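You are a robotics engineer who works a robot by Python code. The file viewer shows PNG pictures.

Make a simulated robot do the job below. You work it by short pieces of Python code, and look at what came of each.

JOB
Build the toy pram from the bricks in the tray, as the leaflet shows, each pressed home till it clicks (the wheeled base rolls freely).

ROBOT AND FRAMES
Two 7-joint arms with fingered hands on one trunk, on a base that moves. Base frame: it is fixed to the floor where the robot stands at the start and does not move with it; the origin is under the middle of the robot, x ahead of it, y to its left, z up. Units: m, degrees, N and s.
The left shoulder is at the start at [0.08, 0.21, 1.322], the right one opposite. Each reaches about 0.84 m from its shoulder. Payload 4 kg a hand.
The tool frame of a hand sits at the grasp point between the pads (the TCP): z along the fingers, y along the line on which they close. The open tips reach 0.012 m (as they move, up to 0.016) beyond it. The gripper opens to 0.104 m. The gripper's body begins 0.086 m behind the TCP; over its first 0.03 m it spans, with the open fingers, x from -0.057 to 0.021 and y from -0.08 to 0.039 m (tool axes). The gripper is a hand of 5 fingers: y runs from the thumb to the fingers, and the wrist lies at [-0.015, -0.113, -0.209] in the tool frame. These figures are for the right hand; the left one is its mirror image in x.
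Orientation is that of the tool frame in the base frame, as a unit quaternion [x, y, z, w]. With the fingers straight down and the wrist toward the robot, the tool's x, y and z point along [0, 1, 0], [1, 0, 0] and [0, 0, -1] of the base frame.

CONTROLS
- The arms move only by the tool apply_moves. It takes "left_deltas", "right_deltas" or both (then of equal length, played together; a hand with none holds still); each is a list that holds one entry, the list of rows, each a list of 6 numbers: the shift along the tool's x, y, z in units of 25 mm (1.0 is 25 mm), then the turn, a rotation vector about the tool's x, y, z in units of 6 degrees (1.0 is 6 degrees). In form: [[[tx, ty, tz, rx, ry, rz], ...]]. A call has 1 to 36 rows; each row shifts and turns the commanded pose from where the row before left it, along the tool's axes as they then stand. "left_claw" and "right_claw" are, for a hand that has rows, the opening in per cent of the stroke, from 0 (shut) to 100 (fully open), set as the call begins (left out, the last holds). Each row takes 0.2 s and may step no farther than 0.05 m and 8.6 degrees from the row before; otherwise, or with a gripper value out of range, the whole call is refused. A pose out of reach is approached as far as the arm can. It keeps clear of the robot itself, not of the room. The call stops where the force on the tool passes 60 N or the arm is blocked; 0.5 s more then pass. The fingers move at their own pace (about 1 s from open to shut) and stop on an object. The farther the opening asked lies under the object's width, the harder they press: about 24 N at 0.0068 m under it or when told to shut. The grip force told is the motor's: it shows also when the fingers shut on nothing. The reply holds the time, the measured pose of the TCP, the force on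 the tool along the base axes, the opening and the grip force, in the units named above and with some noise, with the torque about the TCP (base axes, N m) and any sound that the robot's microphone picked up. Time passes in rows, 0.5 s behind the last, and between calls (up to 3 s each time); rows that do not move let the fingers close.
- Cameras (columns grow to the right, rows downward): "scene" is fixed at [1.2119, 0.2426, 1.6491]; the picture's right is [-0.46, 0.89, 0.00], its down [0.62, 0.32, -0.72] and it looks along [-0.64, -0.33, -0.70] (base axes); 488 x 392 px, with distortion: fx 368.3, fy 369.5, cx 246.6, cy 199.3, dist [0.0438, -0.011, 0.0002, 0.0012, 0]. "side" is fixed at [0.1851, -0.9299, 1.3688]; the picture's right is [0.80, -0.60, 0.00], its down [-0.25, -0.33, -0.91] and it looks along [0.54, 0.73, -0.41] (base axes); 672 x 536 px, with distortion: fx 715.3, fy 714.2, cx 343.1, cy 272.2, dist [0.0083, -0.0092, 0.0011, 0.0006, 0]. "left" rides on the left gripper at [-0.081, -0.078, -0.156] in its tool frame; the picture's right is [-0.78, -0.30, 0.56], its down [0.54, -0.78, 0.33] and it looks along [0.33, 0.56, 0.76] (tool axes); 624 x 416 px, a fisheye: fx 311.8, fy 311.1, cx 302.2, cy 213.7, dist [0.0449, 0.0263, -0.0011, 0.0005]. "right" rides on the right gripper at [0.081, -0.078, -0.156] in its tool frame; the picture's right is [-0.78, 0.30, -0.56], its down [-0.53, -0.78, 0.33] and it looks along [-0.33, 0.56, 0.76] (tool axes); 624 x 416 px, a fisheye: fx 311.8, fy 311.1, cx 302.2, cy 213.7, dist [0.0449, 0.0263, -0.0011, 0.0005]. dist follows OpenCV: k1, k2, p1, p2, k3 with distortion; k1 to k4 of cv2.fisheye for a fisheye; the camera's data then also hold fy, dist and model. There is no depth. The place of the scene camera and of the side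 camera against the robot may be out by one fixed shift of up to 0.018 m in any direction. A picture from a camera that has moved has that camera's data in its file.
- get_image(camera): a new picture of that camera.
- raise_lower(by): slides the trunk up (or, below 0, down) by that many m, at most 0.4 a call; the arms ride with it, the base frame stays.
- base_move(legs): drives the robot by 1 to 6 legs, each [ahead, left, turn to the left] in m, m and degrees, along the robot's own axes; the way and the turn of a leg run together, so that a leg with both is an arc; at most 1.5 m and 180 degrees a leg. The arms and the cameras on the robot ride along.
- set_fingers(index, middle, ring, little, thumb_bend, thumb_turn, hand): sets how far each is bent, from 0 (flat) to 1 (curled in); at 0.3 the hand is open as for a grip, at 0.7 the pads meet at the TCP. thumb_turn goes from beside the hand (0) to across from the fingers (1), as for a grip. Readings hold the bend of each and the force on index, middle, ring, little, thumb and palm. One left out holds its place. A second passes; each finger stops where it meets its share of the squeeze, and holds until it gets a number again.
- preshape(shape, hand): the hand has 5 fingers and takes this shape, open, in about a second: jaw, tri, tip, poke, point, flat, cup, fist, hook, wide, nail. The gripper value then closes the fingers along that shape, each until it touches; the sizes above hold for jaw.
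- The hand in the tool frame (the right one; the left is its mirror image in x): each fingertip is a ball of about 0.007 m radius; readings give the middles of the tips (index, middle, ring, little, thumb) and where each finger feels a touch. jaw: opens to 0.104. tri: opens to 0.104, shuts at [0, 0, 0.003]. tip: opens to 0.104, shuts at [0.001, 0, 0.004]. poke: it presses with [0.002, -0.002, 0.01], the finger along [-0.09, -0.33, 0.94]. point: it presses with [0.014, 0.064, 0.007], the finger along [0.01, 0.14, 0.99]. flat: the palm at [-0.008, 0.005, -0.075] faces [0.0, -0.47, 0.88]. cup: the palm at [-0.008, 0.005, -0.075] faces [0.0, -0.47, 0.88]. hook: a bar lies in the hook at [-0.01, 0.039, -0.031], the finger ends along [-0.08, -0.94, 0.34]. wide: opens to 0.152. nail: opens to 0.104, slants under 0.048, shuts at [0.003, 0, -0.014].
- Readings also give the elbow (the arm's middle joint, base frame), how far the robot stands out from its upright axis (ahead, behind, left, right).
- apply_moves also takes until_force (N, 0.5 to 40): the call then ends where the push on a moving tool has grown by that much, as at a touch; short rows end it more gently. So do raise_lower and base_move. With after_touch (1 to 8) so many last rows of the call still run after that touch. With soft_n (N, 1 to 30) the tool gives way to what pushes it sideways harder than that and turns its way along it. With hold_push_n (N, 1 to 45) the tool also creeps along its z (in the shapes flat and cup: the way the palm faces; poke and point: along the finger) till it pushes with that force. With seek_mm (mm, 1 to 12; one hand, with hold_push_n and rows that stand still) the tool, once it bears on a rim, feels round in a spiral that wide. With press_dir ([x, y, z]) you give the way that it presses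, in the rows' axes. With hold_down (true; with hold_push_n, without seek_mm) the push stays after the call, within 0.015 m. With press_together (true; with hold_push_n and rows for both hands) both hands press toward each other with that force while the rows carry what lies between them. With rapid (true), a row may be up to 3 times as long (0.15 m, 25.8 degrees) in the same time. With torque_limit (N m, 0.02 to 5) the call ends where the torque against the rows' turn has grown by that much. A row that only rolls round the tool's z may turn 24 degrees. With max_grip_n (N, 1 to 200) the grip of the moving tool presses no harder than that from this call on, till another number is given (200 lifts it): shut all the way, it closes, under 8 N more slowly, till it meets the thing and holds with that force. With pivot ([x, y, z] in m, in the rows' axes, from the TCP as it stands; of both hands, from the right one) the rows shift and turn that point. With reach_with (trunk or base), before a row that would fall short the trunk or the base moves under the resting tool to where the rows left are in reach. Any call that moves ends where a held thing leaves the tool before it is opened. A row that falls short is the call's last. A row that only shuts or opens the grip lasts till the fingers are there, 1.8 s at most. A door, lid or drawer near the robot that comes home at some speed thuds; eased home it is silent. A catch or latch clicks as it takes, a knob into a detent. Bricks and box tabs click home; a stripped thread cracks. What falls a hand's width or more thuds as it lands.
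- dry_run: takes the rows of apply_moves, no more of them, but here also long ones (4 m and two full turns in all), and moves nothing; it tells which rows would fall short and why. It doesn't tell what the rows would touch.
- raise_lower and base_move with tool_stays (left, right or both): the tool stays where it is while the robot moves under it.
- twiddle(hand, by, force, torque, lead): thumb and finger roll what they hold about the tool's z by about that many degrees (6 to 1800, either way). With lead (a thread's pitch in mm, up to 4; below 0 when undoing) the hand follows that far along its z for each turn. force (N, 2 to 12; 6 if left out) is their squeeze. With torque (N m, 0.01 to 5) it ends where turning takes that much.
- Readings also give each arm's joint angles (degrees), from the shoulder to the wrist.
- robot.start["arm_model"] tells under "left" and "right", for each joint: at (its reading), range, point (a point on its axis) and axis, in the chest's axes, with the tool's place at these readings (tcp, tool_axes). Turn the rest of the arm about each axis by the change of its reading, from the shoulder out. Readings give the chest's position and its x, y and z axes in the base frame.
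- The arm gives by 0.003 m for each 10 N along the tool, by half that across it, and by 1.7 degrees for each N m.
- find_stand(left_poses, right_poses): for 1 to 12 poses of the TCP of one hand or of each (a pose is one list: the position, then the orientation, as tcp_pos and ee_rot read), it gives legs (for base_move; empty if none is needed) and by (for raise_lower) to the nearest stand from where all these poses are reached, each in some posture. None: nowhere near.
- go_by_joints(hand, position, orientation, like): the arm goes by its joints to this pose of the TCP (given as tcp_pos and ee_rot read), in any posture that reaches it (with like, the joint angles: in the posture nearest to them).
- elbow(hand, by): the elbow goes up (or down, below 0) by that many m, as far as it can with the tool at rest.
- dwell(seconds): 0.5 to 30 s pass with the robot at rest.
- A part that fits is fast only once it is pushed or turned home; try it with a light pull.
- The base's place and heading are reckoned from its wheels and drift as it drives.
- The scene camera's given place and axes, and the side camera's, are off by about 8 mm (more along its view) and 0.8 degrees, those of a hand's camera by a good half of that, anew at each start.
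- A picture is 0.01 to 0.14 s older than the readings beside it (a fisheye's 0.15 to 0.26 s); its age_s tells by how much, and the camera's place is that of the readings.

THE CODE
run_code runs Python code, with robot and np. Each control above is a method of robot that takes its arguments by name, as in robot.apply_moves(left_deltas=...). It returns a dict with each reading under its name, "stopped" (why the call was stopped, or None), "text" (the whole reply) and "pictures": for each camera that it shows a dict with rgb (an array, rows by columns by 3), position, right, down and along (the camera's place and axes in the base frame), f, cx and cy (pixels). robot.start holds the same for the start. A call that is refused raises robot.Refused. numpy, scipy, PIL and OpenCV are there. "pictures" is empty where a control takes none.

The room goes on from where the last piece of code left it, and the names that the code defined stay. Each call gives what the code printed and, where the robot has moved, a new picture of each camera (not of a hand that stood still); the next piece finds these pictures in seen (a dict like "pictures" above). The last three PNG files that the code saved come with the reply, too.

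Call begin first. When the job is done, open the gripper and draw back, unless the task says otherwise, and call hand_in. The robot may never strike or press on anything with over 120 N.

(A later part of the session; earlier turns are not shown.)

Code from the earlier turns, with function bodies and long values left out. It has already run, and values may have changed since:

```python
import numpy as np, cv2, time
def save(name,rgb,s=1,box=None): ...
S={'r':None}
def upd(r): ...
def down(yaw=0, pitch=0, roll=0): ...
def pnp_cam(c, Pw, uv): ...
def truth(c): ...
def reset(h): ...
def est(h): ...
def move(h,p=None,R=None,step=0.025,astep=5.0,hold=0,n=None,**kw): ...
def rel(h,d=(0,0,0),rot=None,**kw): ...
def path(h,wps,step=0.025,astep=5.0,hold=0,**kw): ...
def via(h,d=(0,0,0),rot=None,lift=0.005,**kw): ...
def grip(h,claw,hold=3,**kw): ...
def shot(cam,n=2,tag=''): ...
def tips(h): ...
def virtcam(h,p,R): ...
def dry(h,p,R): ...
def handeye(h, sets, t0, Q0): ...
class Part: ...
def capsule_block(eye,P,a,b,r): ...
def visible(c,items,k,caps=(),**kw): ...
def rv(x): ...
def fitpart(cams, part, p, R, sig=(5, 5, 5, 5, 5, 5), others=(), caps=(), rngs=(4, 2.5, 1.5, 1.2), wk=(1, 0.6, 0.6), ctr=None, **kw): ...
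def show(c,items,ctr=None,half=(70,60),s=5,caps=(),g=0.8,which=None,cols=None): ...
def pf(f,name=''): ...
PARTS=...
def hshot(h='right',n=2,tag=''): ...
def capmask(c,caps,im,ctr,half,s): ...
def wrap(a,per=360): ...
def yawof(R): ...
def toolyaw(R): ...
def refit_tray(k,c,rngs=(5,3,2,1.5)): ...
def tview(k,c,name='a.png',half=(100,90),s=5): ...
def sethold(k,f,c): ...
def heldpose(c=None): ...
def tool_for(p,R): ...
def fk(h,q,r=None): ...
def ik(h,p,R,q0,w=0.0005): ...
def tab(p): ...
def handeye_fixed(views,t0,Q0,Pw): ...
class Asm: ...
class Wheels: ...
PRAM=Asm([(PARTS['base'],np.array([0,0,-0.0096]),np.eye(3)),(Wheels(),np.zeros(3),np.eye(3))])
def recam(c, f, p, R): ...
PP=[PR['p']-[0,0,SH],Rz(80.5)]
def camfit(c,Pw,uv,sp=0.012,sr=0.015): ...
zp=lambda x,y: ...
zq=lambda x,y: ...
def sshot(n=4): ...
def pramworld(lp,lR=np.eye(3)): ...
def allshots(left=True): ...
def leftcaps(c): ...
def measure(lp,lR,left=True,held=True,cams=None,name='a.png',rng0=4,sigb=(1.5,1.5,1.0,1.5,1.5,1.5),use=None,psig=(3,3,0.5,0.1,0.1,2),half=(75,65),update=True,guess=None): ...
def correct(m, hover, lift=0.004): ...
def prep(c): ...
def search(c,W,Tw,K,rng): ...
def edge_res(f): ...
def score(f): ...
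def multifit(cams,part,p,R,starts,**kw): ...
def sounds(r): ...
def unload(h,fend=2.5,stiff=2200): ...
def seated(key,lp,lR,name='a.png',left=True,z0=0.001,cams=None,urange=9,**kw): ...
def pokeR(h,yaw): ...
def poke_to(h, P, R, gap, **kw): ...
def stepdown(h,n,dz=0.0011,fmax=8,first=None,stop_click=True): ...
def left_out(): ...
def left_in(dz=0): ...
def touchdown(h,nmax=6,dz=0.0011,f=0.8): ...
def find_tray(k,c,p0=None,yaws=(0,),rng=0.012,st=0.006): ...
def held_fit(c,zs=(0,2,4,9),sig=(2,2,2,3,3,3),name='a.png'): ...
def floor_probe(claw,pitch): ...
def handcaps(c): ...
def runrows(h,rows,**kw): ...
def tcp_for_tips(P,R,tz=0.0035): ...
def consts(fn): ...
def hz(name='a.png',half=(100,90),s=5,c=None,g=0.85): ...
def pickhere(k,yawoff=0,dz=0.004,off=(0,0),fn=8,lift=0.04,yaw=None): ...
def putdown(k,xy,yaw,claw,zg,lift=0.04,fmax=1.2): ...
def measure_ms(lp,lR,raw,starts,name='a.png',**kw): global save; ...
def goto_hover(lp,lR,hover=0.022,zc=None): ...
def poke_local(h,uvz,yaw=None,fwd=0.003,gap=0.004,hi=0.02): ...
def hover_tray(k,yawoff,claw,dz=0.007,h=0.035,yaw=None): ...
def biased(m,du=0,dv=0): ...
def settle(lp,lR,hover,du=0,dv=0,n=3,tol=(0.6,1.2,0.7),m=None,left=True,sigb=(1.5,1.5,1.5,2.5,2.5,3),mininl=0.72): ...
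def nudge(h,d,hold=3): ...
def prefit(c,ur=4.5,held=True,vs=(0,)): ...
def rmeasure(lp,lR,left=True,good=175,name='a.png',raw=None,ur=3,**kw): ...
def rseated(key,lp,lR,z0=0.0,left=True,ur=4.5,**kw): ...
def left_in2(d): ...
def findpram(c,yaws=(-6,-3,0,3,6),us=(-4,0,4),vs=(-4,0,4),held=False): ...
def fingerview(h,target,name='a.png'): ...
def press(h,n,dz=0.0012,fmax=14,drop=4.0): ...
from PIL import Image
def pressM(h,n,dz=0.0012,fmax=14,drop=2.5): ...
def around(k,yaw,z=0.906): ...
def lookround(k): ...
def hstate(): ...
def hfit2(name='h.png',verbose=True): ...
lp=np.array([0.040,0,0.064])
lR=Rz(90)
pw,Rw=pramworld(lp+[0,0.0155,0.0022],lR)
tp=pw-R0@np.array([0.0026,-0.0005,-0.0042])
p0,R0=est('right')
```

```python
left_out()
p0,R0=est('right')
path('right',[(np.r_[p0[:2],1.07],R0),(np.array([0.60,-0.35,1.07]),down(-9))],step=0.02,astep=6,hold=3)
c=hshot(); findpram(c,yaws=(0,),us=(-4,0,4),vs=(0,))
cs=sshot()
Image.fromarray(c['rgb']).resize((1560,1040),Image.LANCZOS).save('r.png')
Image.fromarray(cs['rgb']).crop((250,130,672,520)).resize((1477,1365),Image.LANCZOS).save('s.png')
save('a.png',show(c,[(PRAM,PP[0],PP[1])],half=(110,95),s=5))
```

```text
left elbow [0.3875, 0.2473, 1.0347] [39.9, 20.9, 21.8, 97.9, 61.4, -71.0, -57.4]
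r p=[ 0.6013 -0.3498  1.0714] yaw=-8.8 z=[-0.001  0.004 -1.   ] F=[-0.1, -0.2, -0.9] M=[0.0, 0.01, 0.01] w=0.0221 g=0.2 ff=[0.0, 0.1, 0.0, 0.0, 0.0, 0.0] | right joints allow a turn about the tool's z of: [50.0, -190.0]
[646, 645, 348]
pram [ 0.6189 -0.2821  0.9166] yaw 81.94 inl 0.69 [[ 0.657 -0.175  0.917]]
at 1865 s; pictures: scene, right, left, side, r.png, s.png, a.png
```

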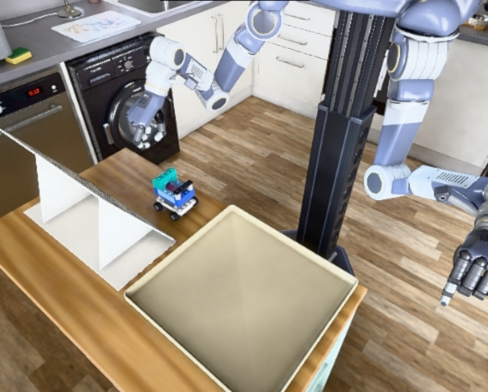

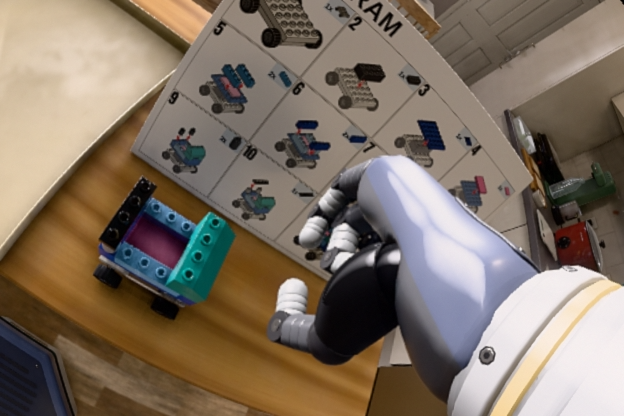

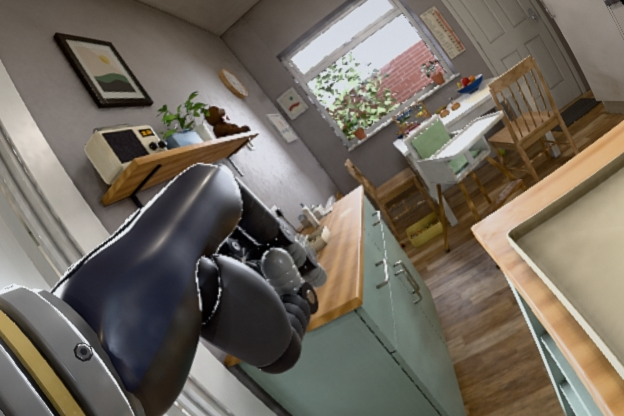

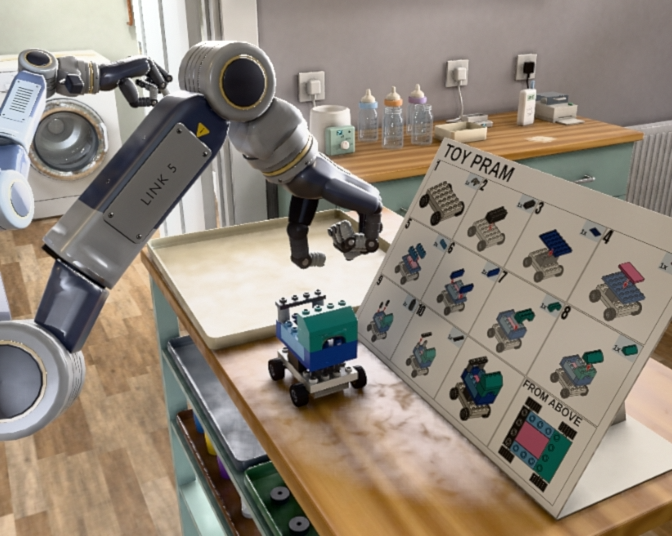

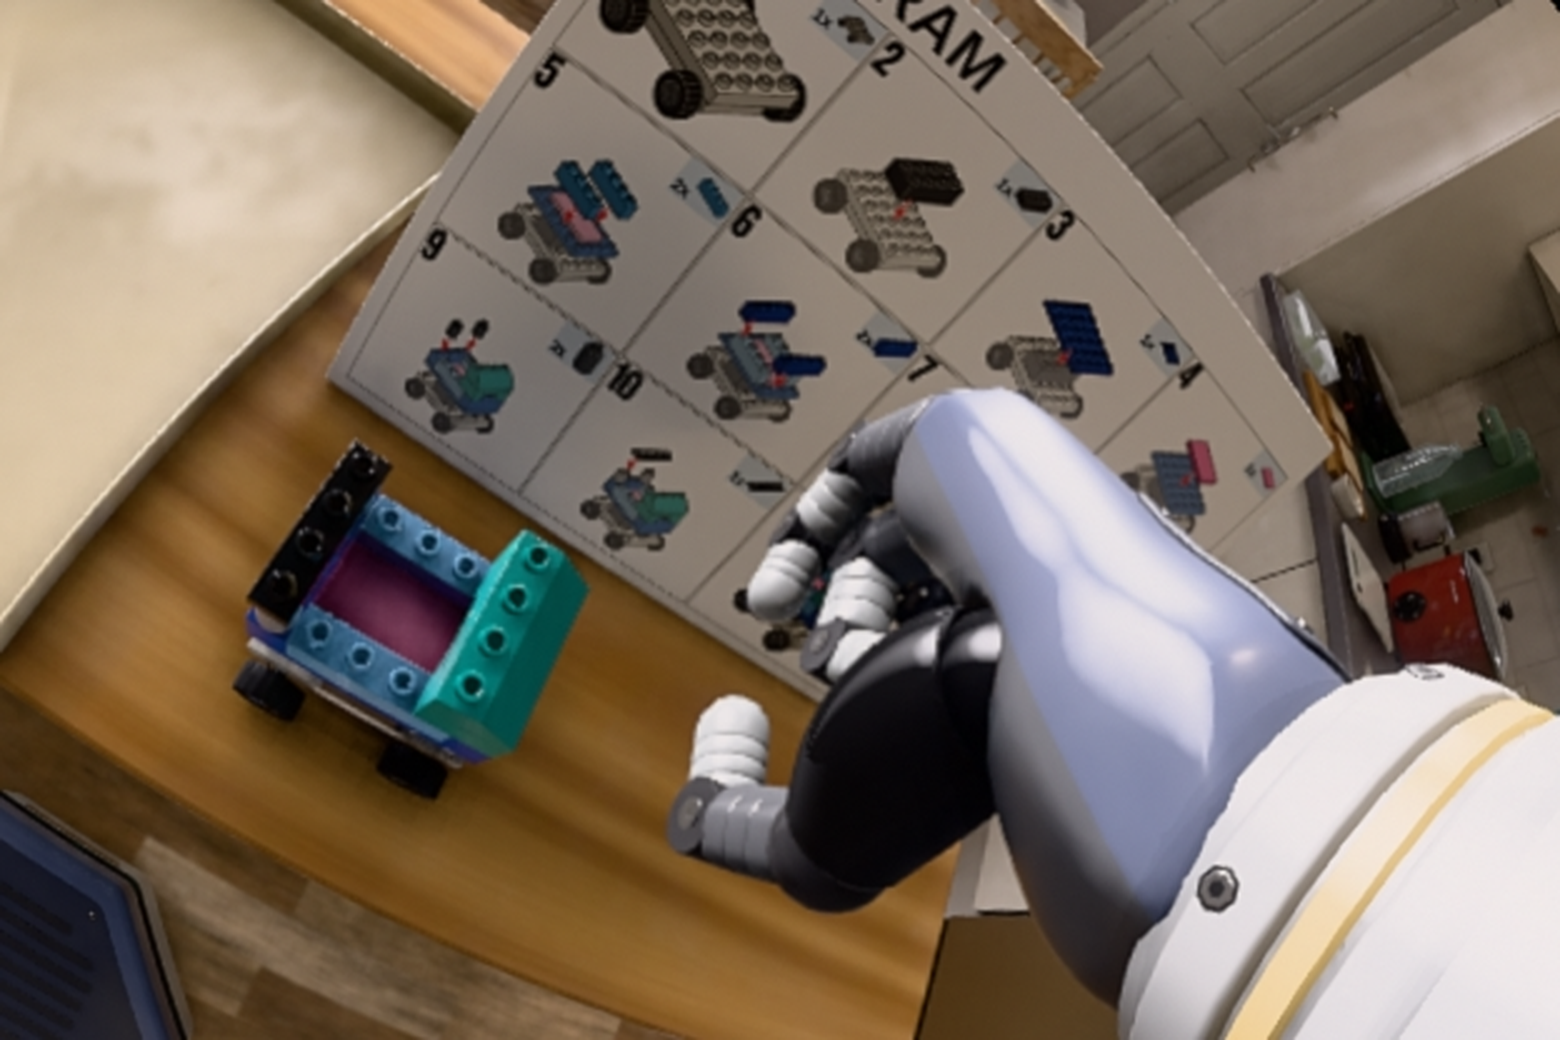

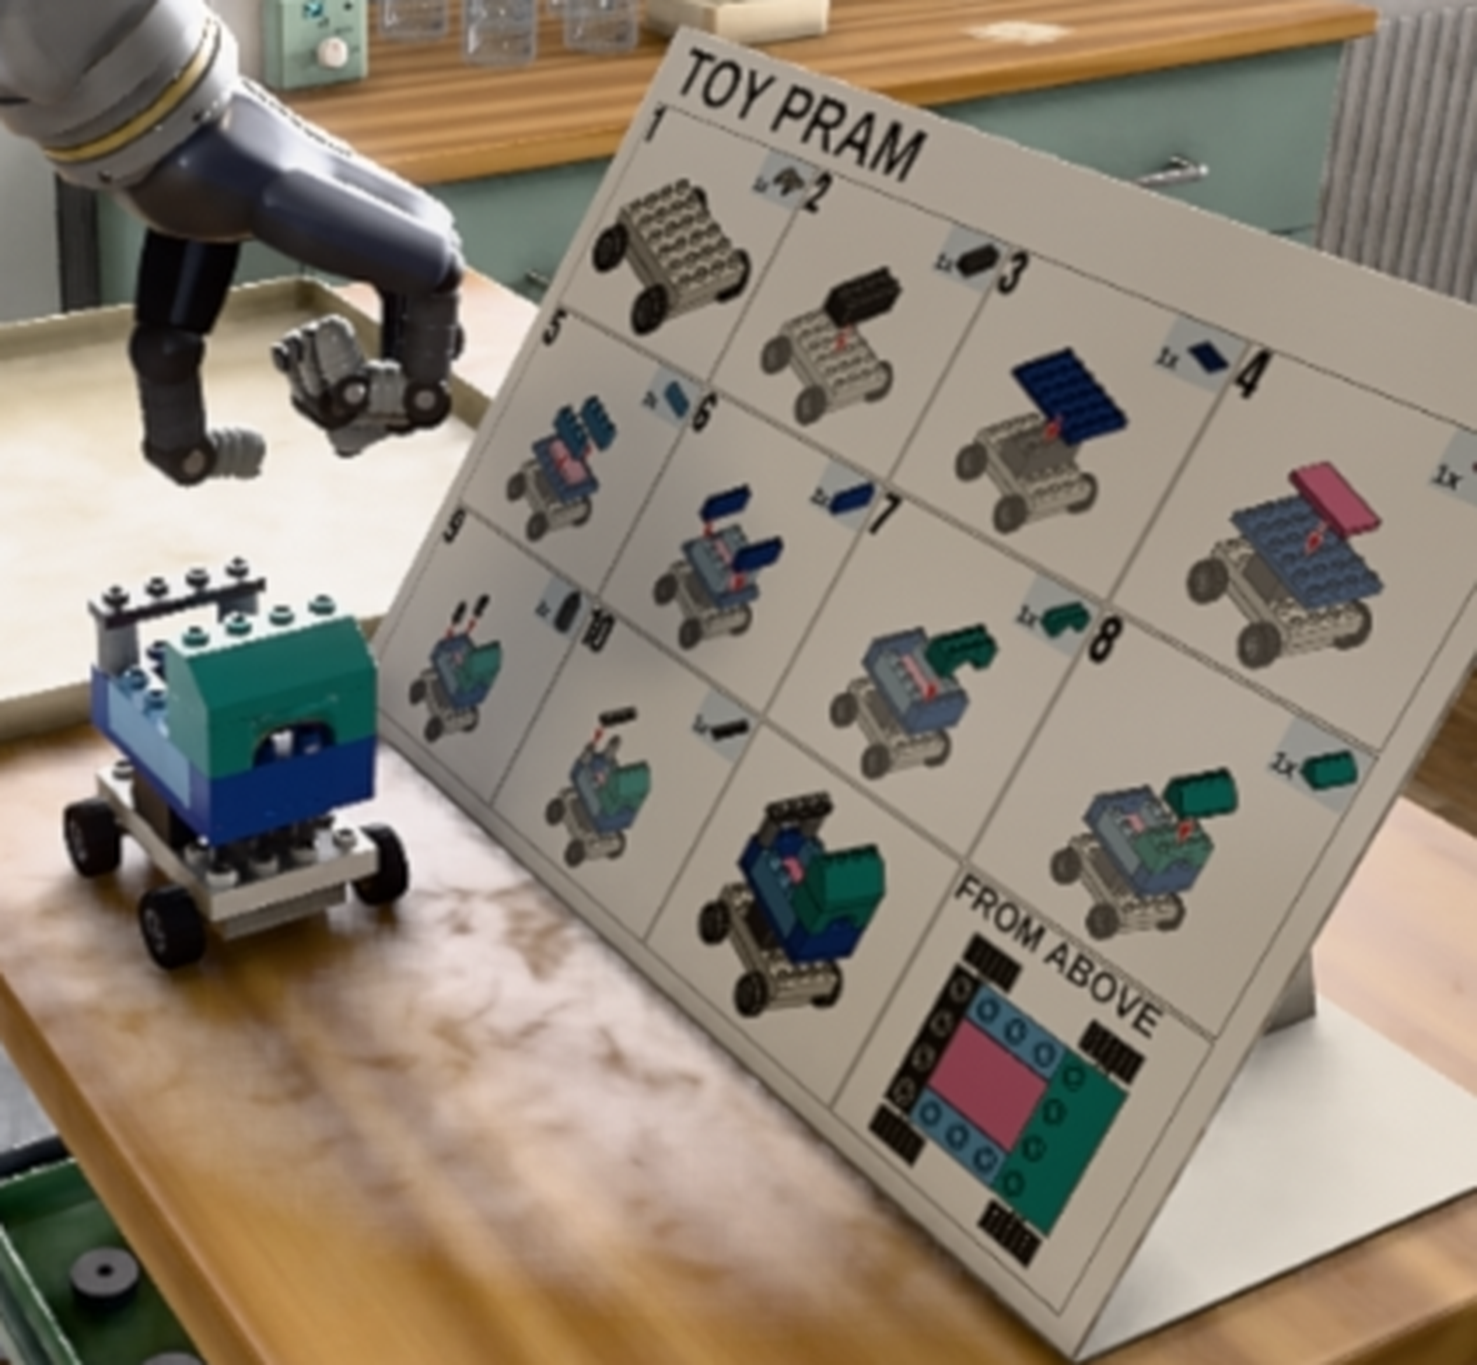

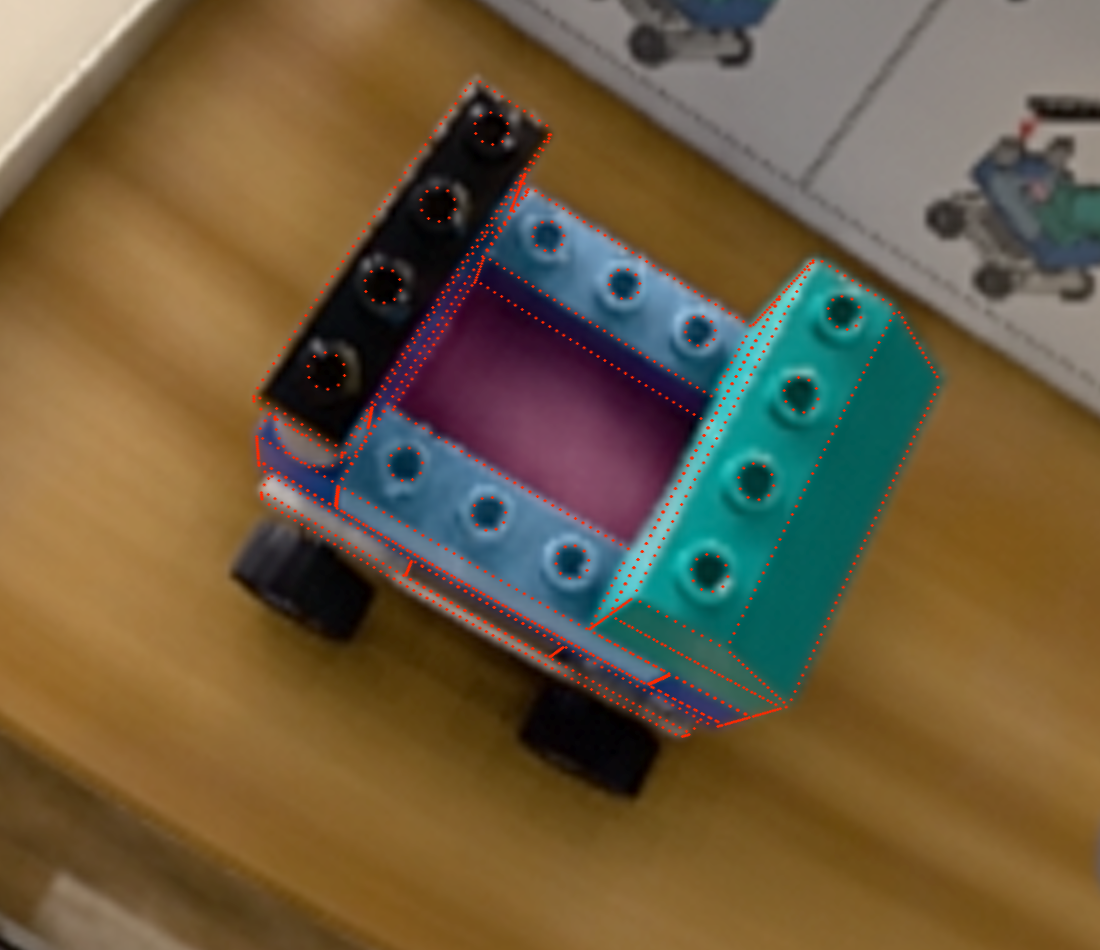

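```python
tgt=np.array([0.50,-0.36,1.12]); print(dry('right',tgt,down(-9)))
move('right',tgt,down(-9),step=0.02,hold=2)
upd(robot.preshape(shape='jaw',hand='right')); reset('right')
r=upd(robot.preshape(shape='jaw',hand='left')); reset('left')
a=sshot()['rgb'].astype(float)
r=upd(robot.dwell(seconds=5))
b=sshot()['rgb'].astype(float)
print('widths',r['left_width'],r['right_width'],'forces',r['left_mean force'],r['right_mean force'],sounds(r))
print('change at pram',np.abs(a-b)[285:410,262:372].mean(),'elsewhere',np.abs(a-b)[420:500,330:440].mean())
Image.fromarray(b.astype('uint8')).crop((250,275,385,420)).resize((945,1015),Image.LANCZOS).save('s.png')
```

```text
every row is in reach
r p=[ 0.4996 -0.3596  1.12  ] yaw=-9.1 z=[-0.002 -0.001 -1.   ] F=[0.5, 0.1, 0.0] M=[0.0, 0.0, 0.02] w=0.0221 g=0.1 ff=[0.0, 0.1, 0.0, 0.1, 0.0, 0.0] | right joints allow a turn about the tool's z of: [30.0, -180.0]
widths 0.1025 0.0973 forces [-0.01, -0.01, 0.06] [-0.05, -0.01, -0.01] []
change at pram 0.42424242424242425 elsewhere 0.42071969696969697
at 1877 s; pictures: scene, right, left, side, s.png
```

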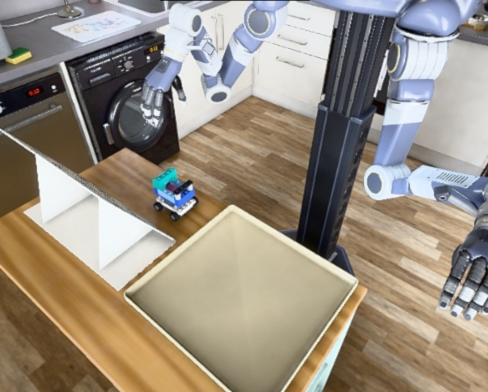

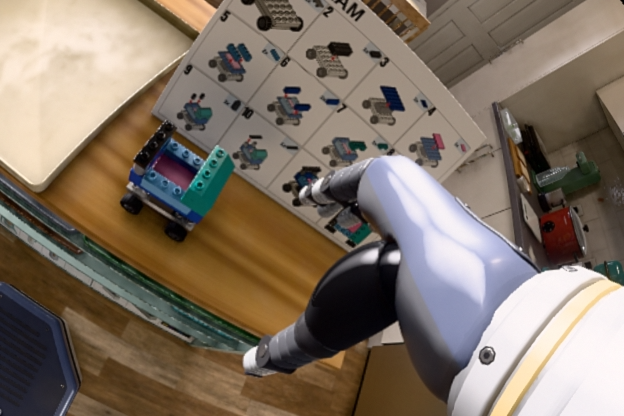

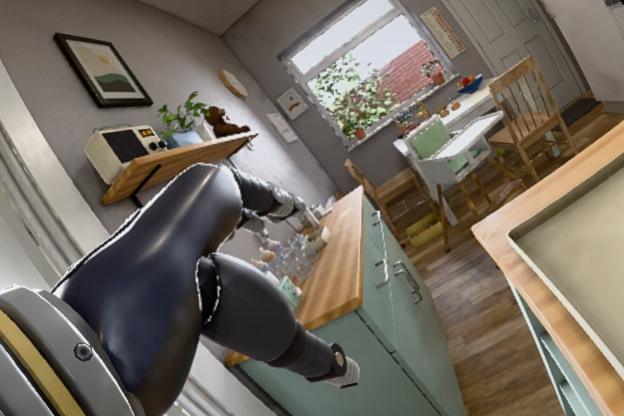

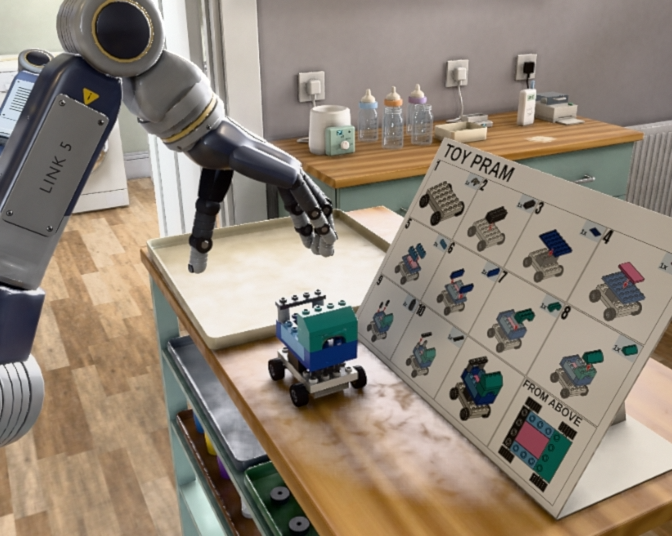

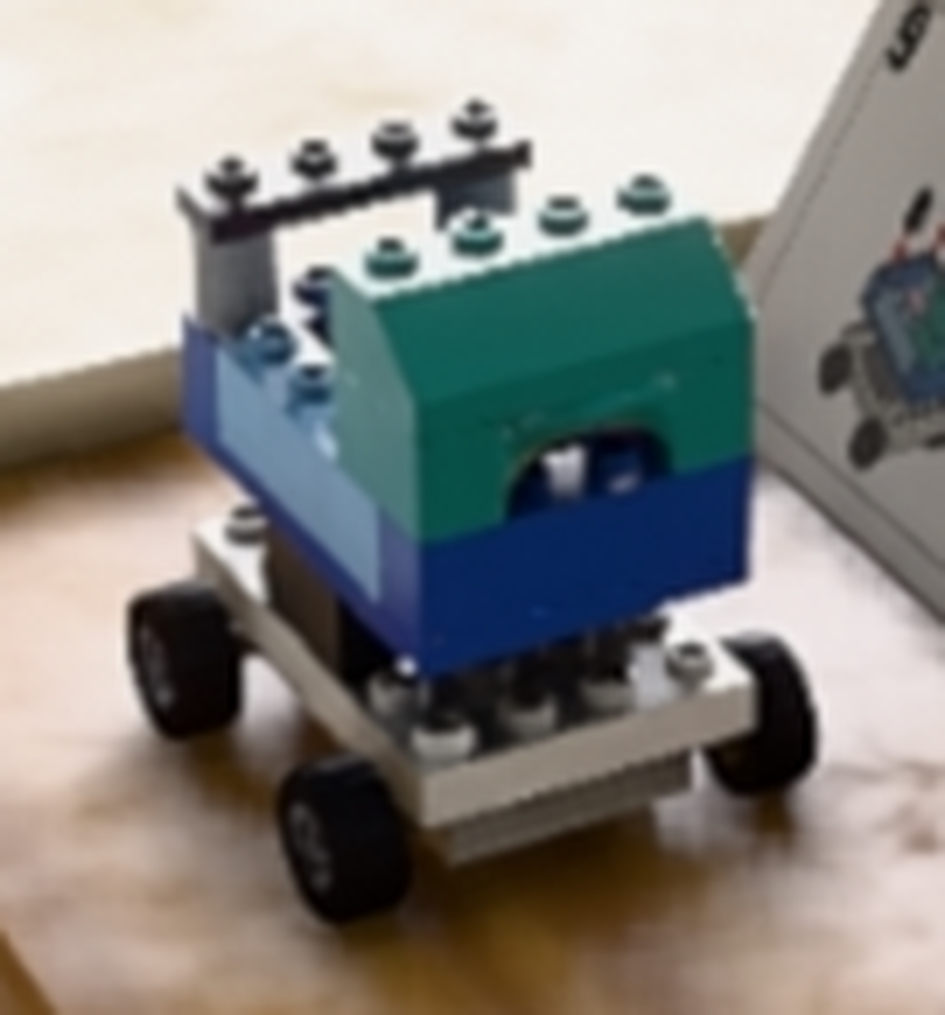

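Request:
hand_in()

```text
Handed in.
```

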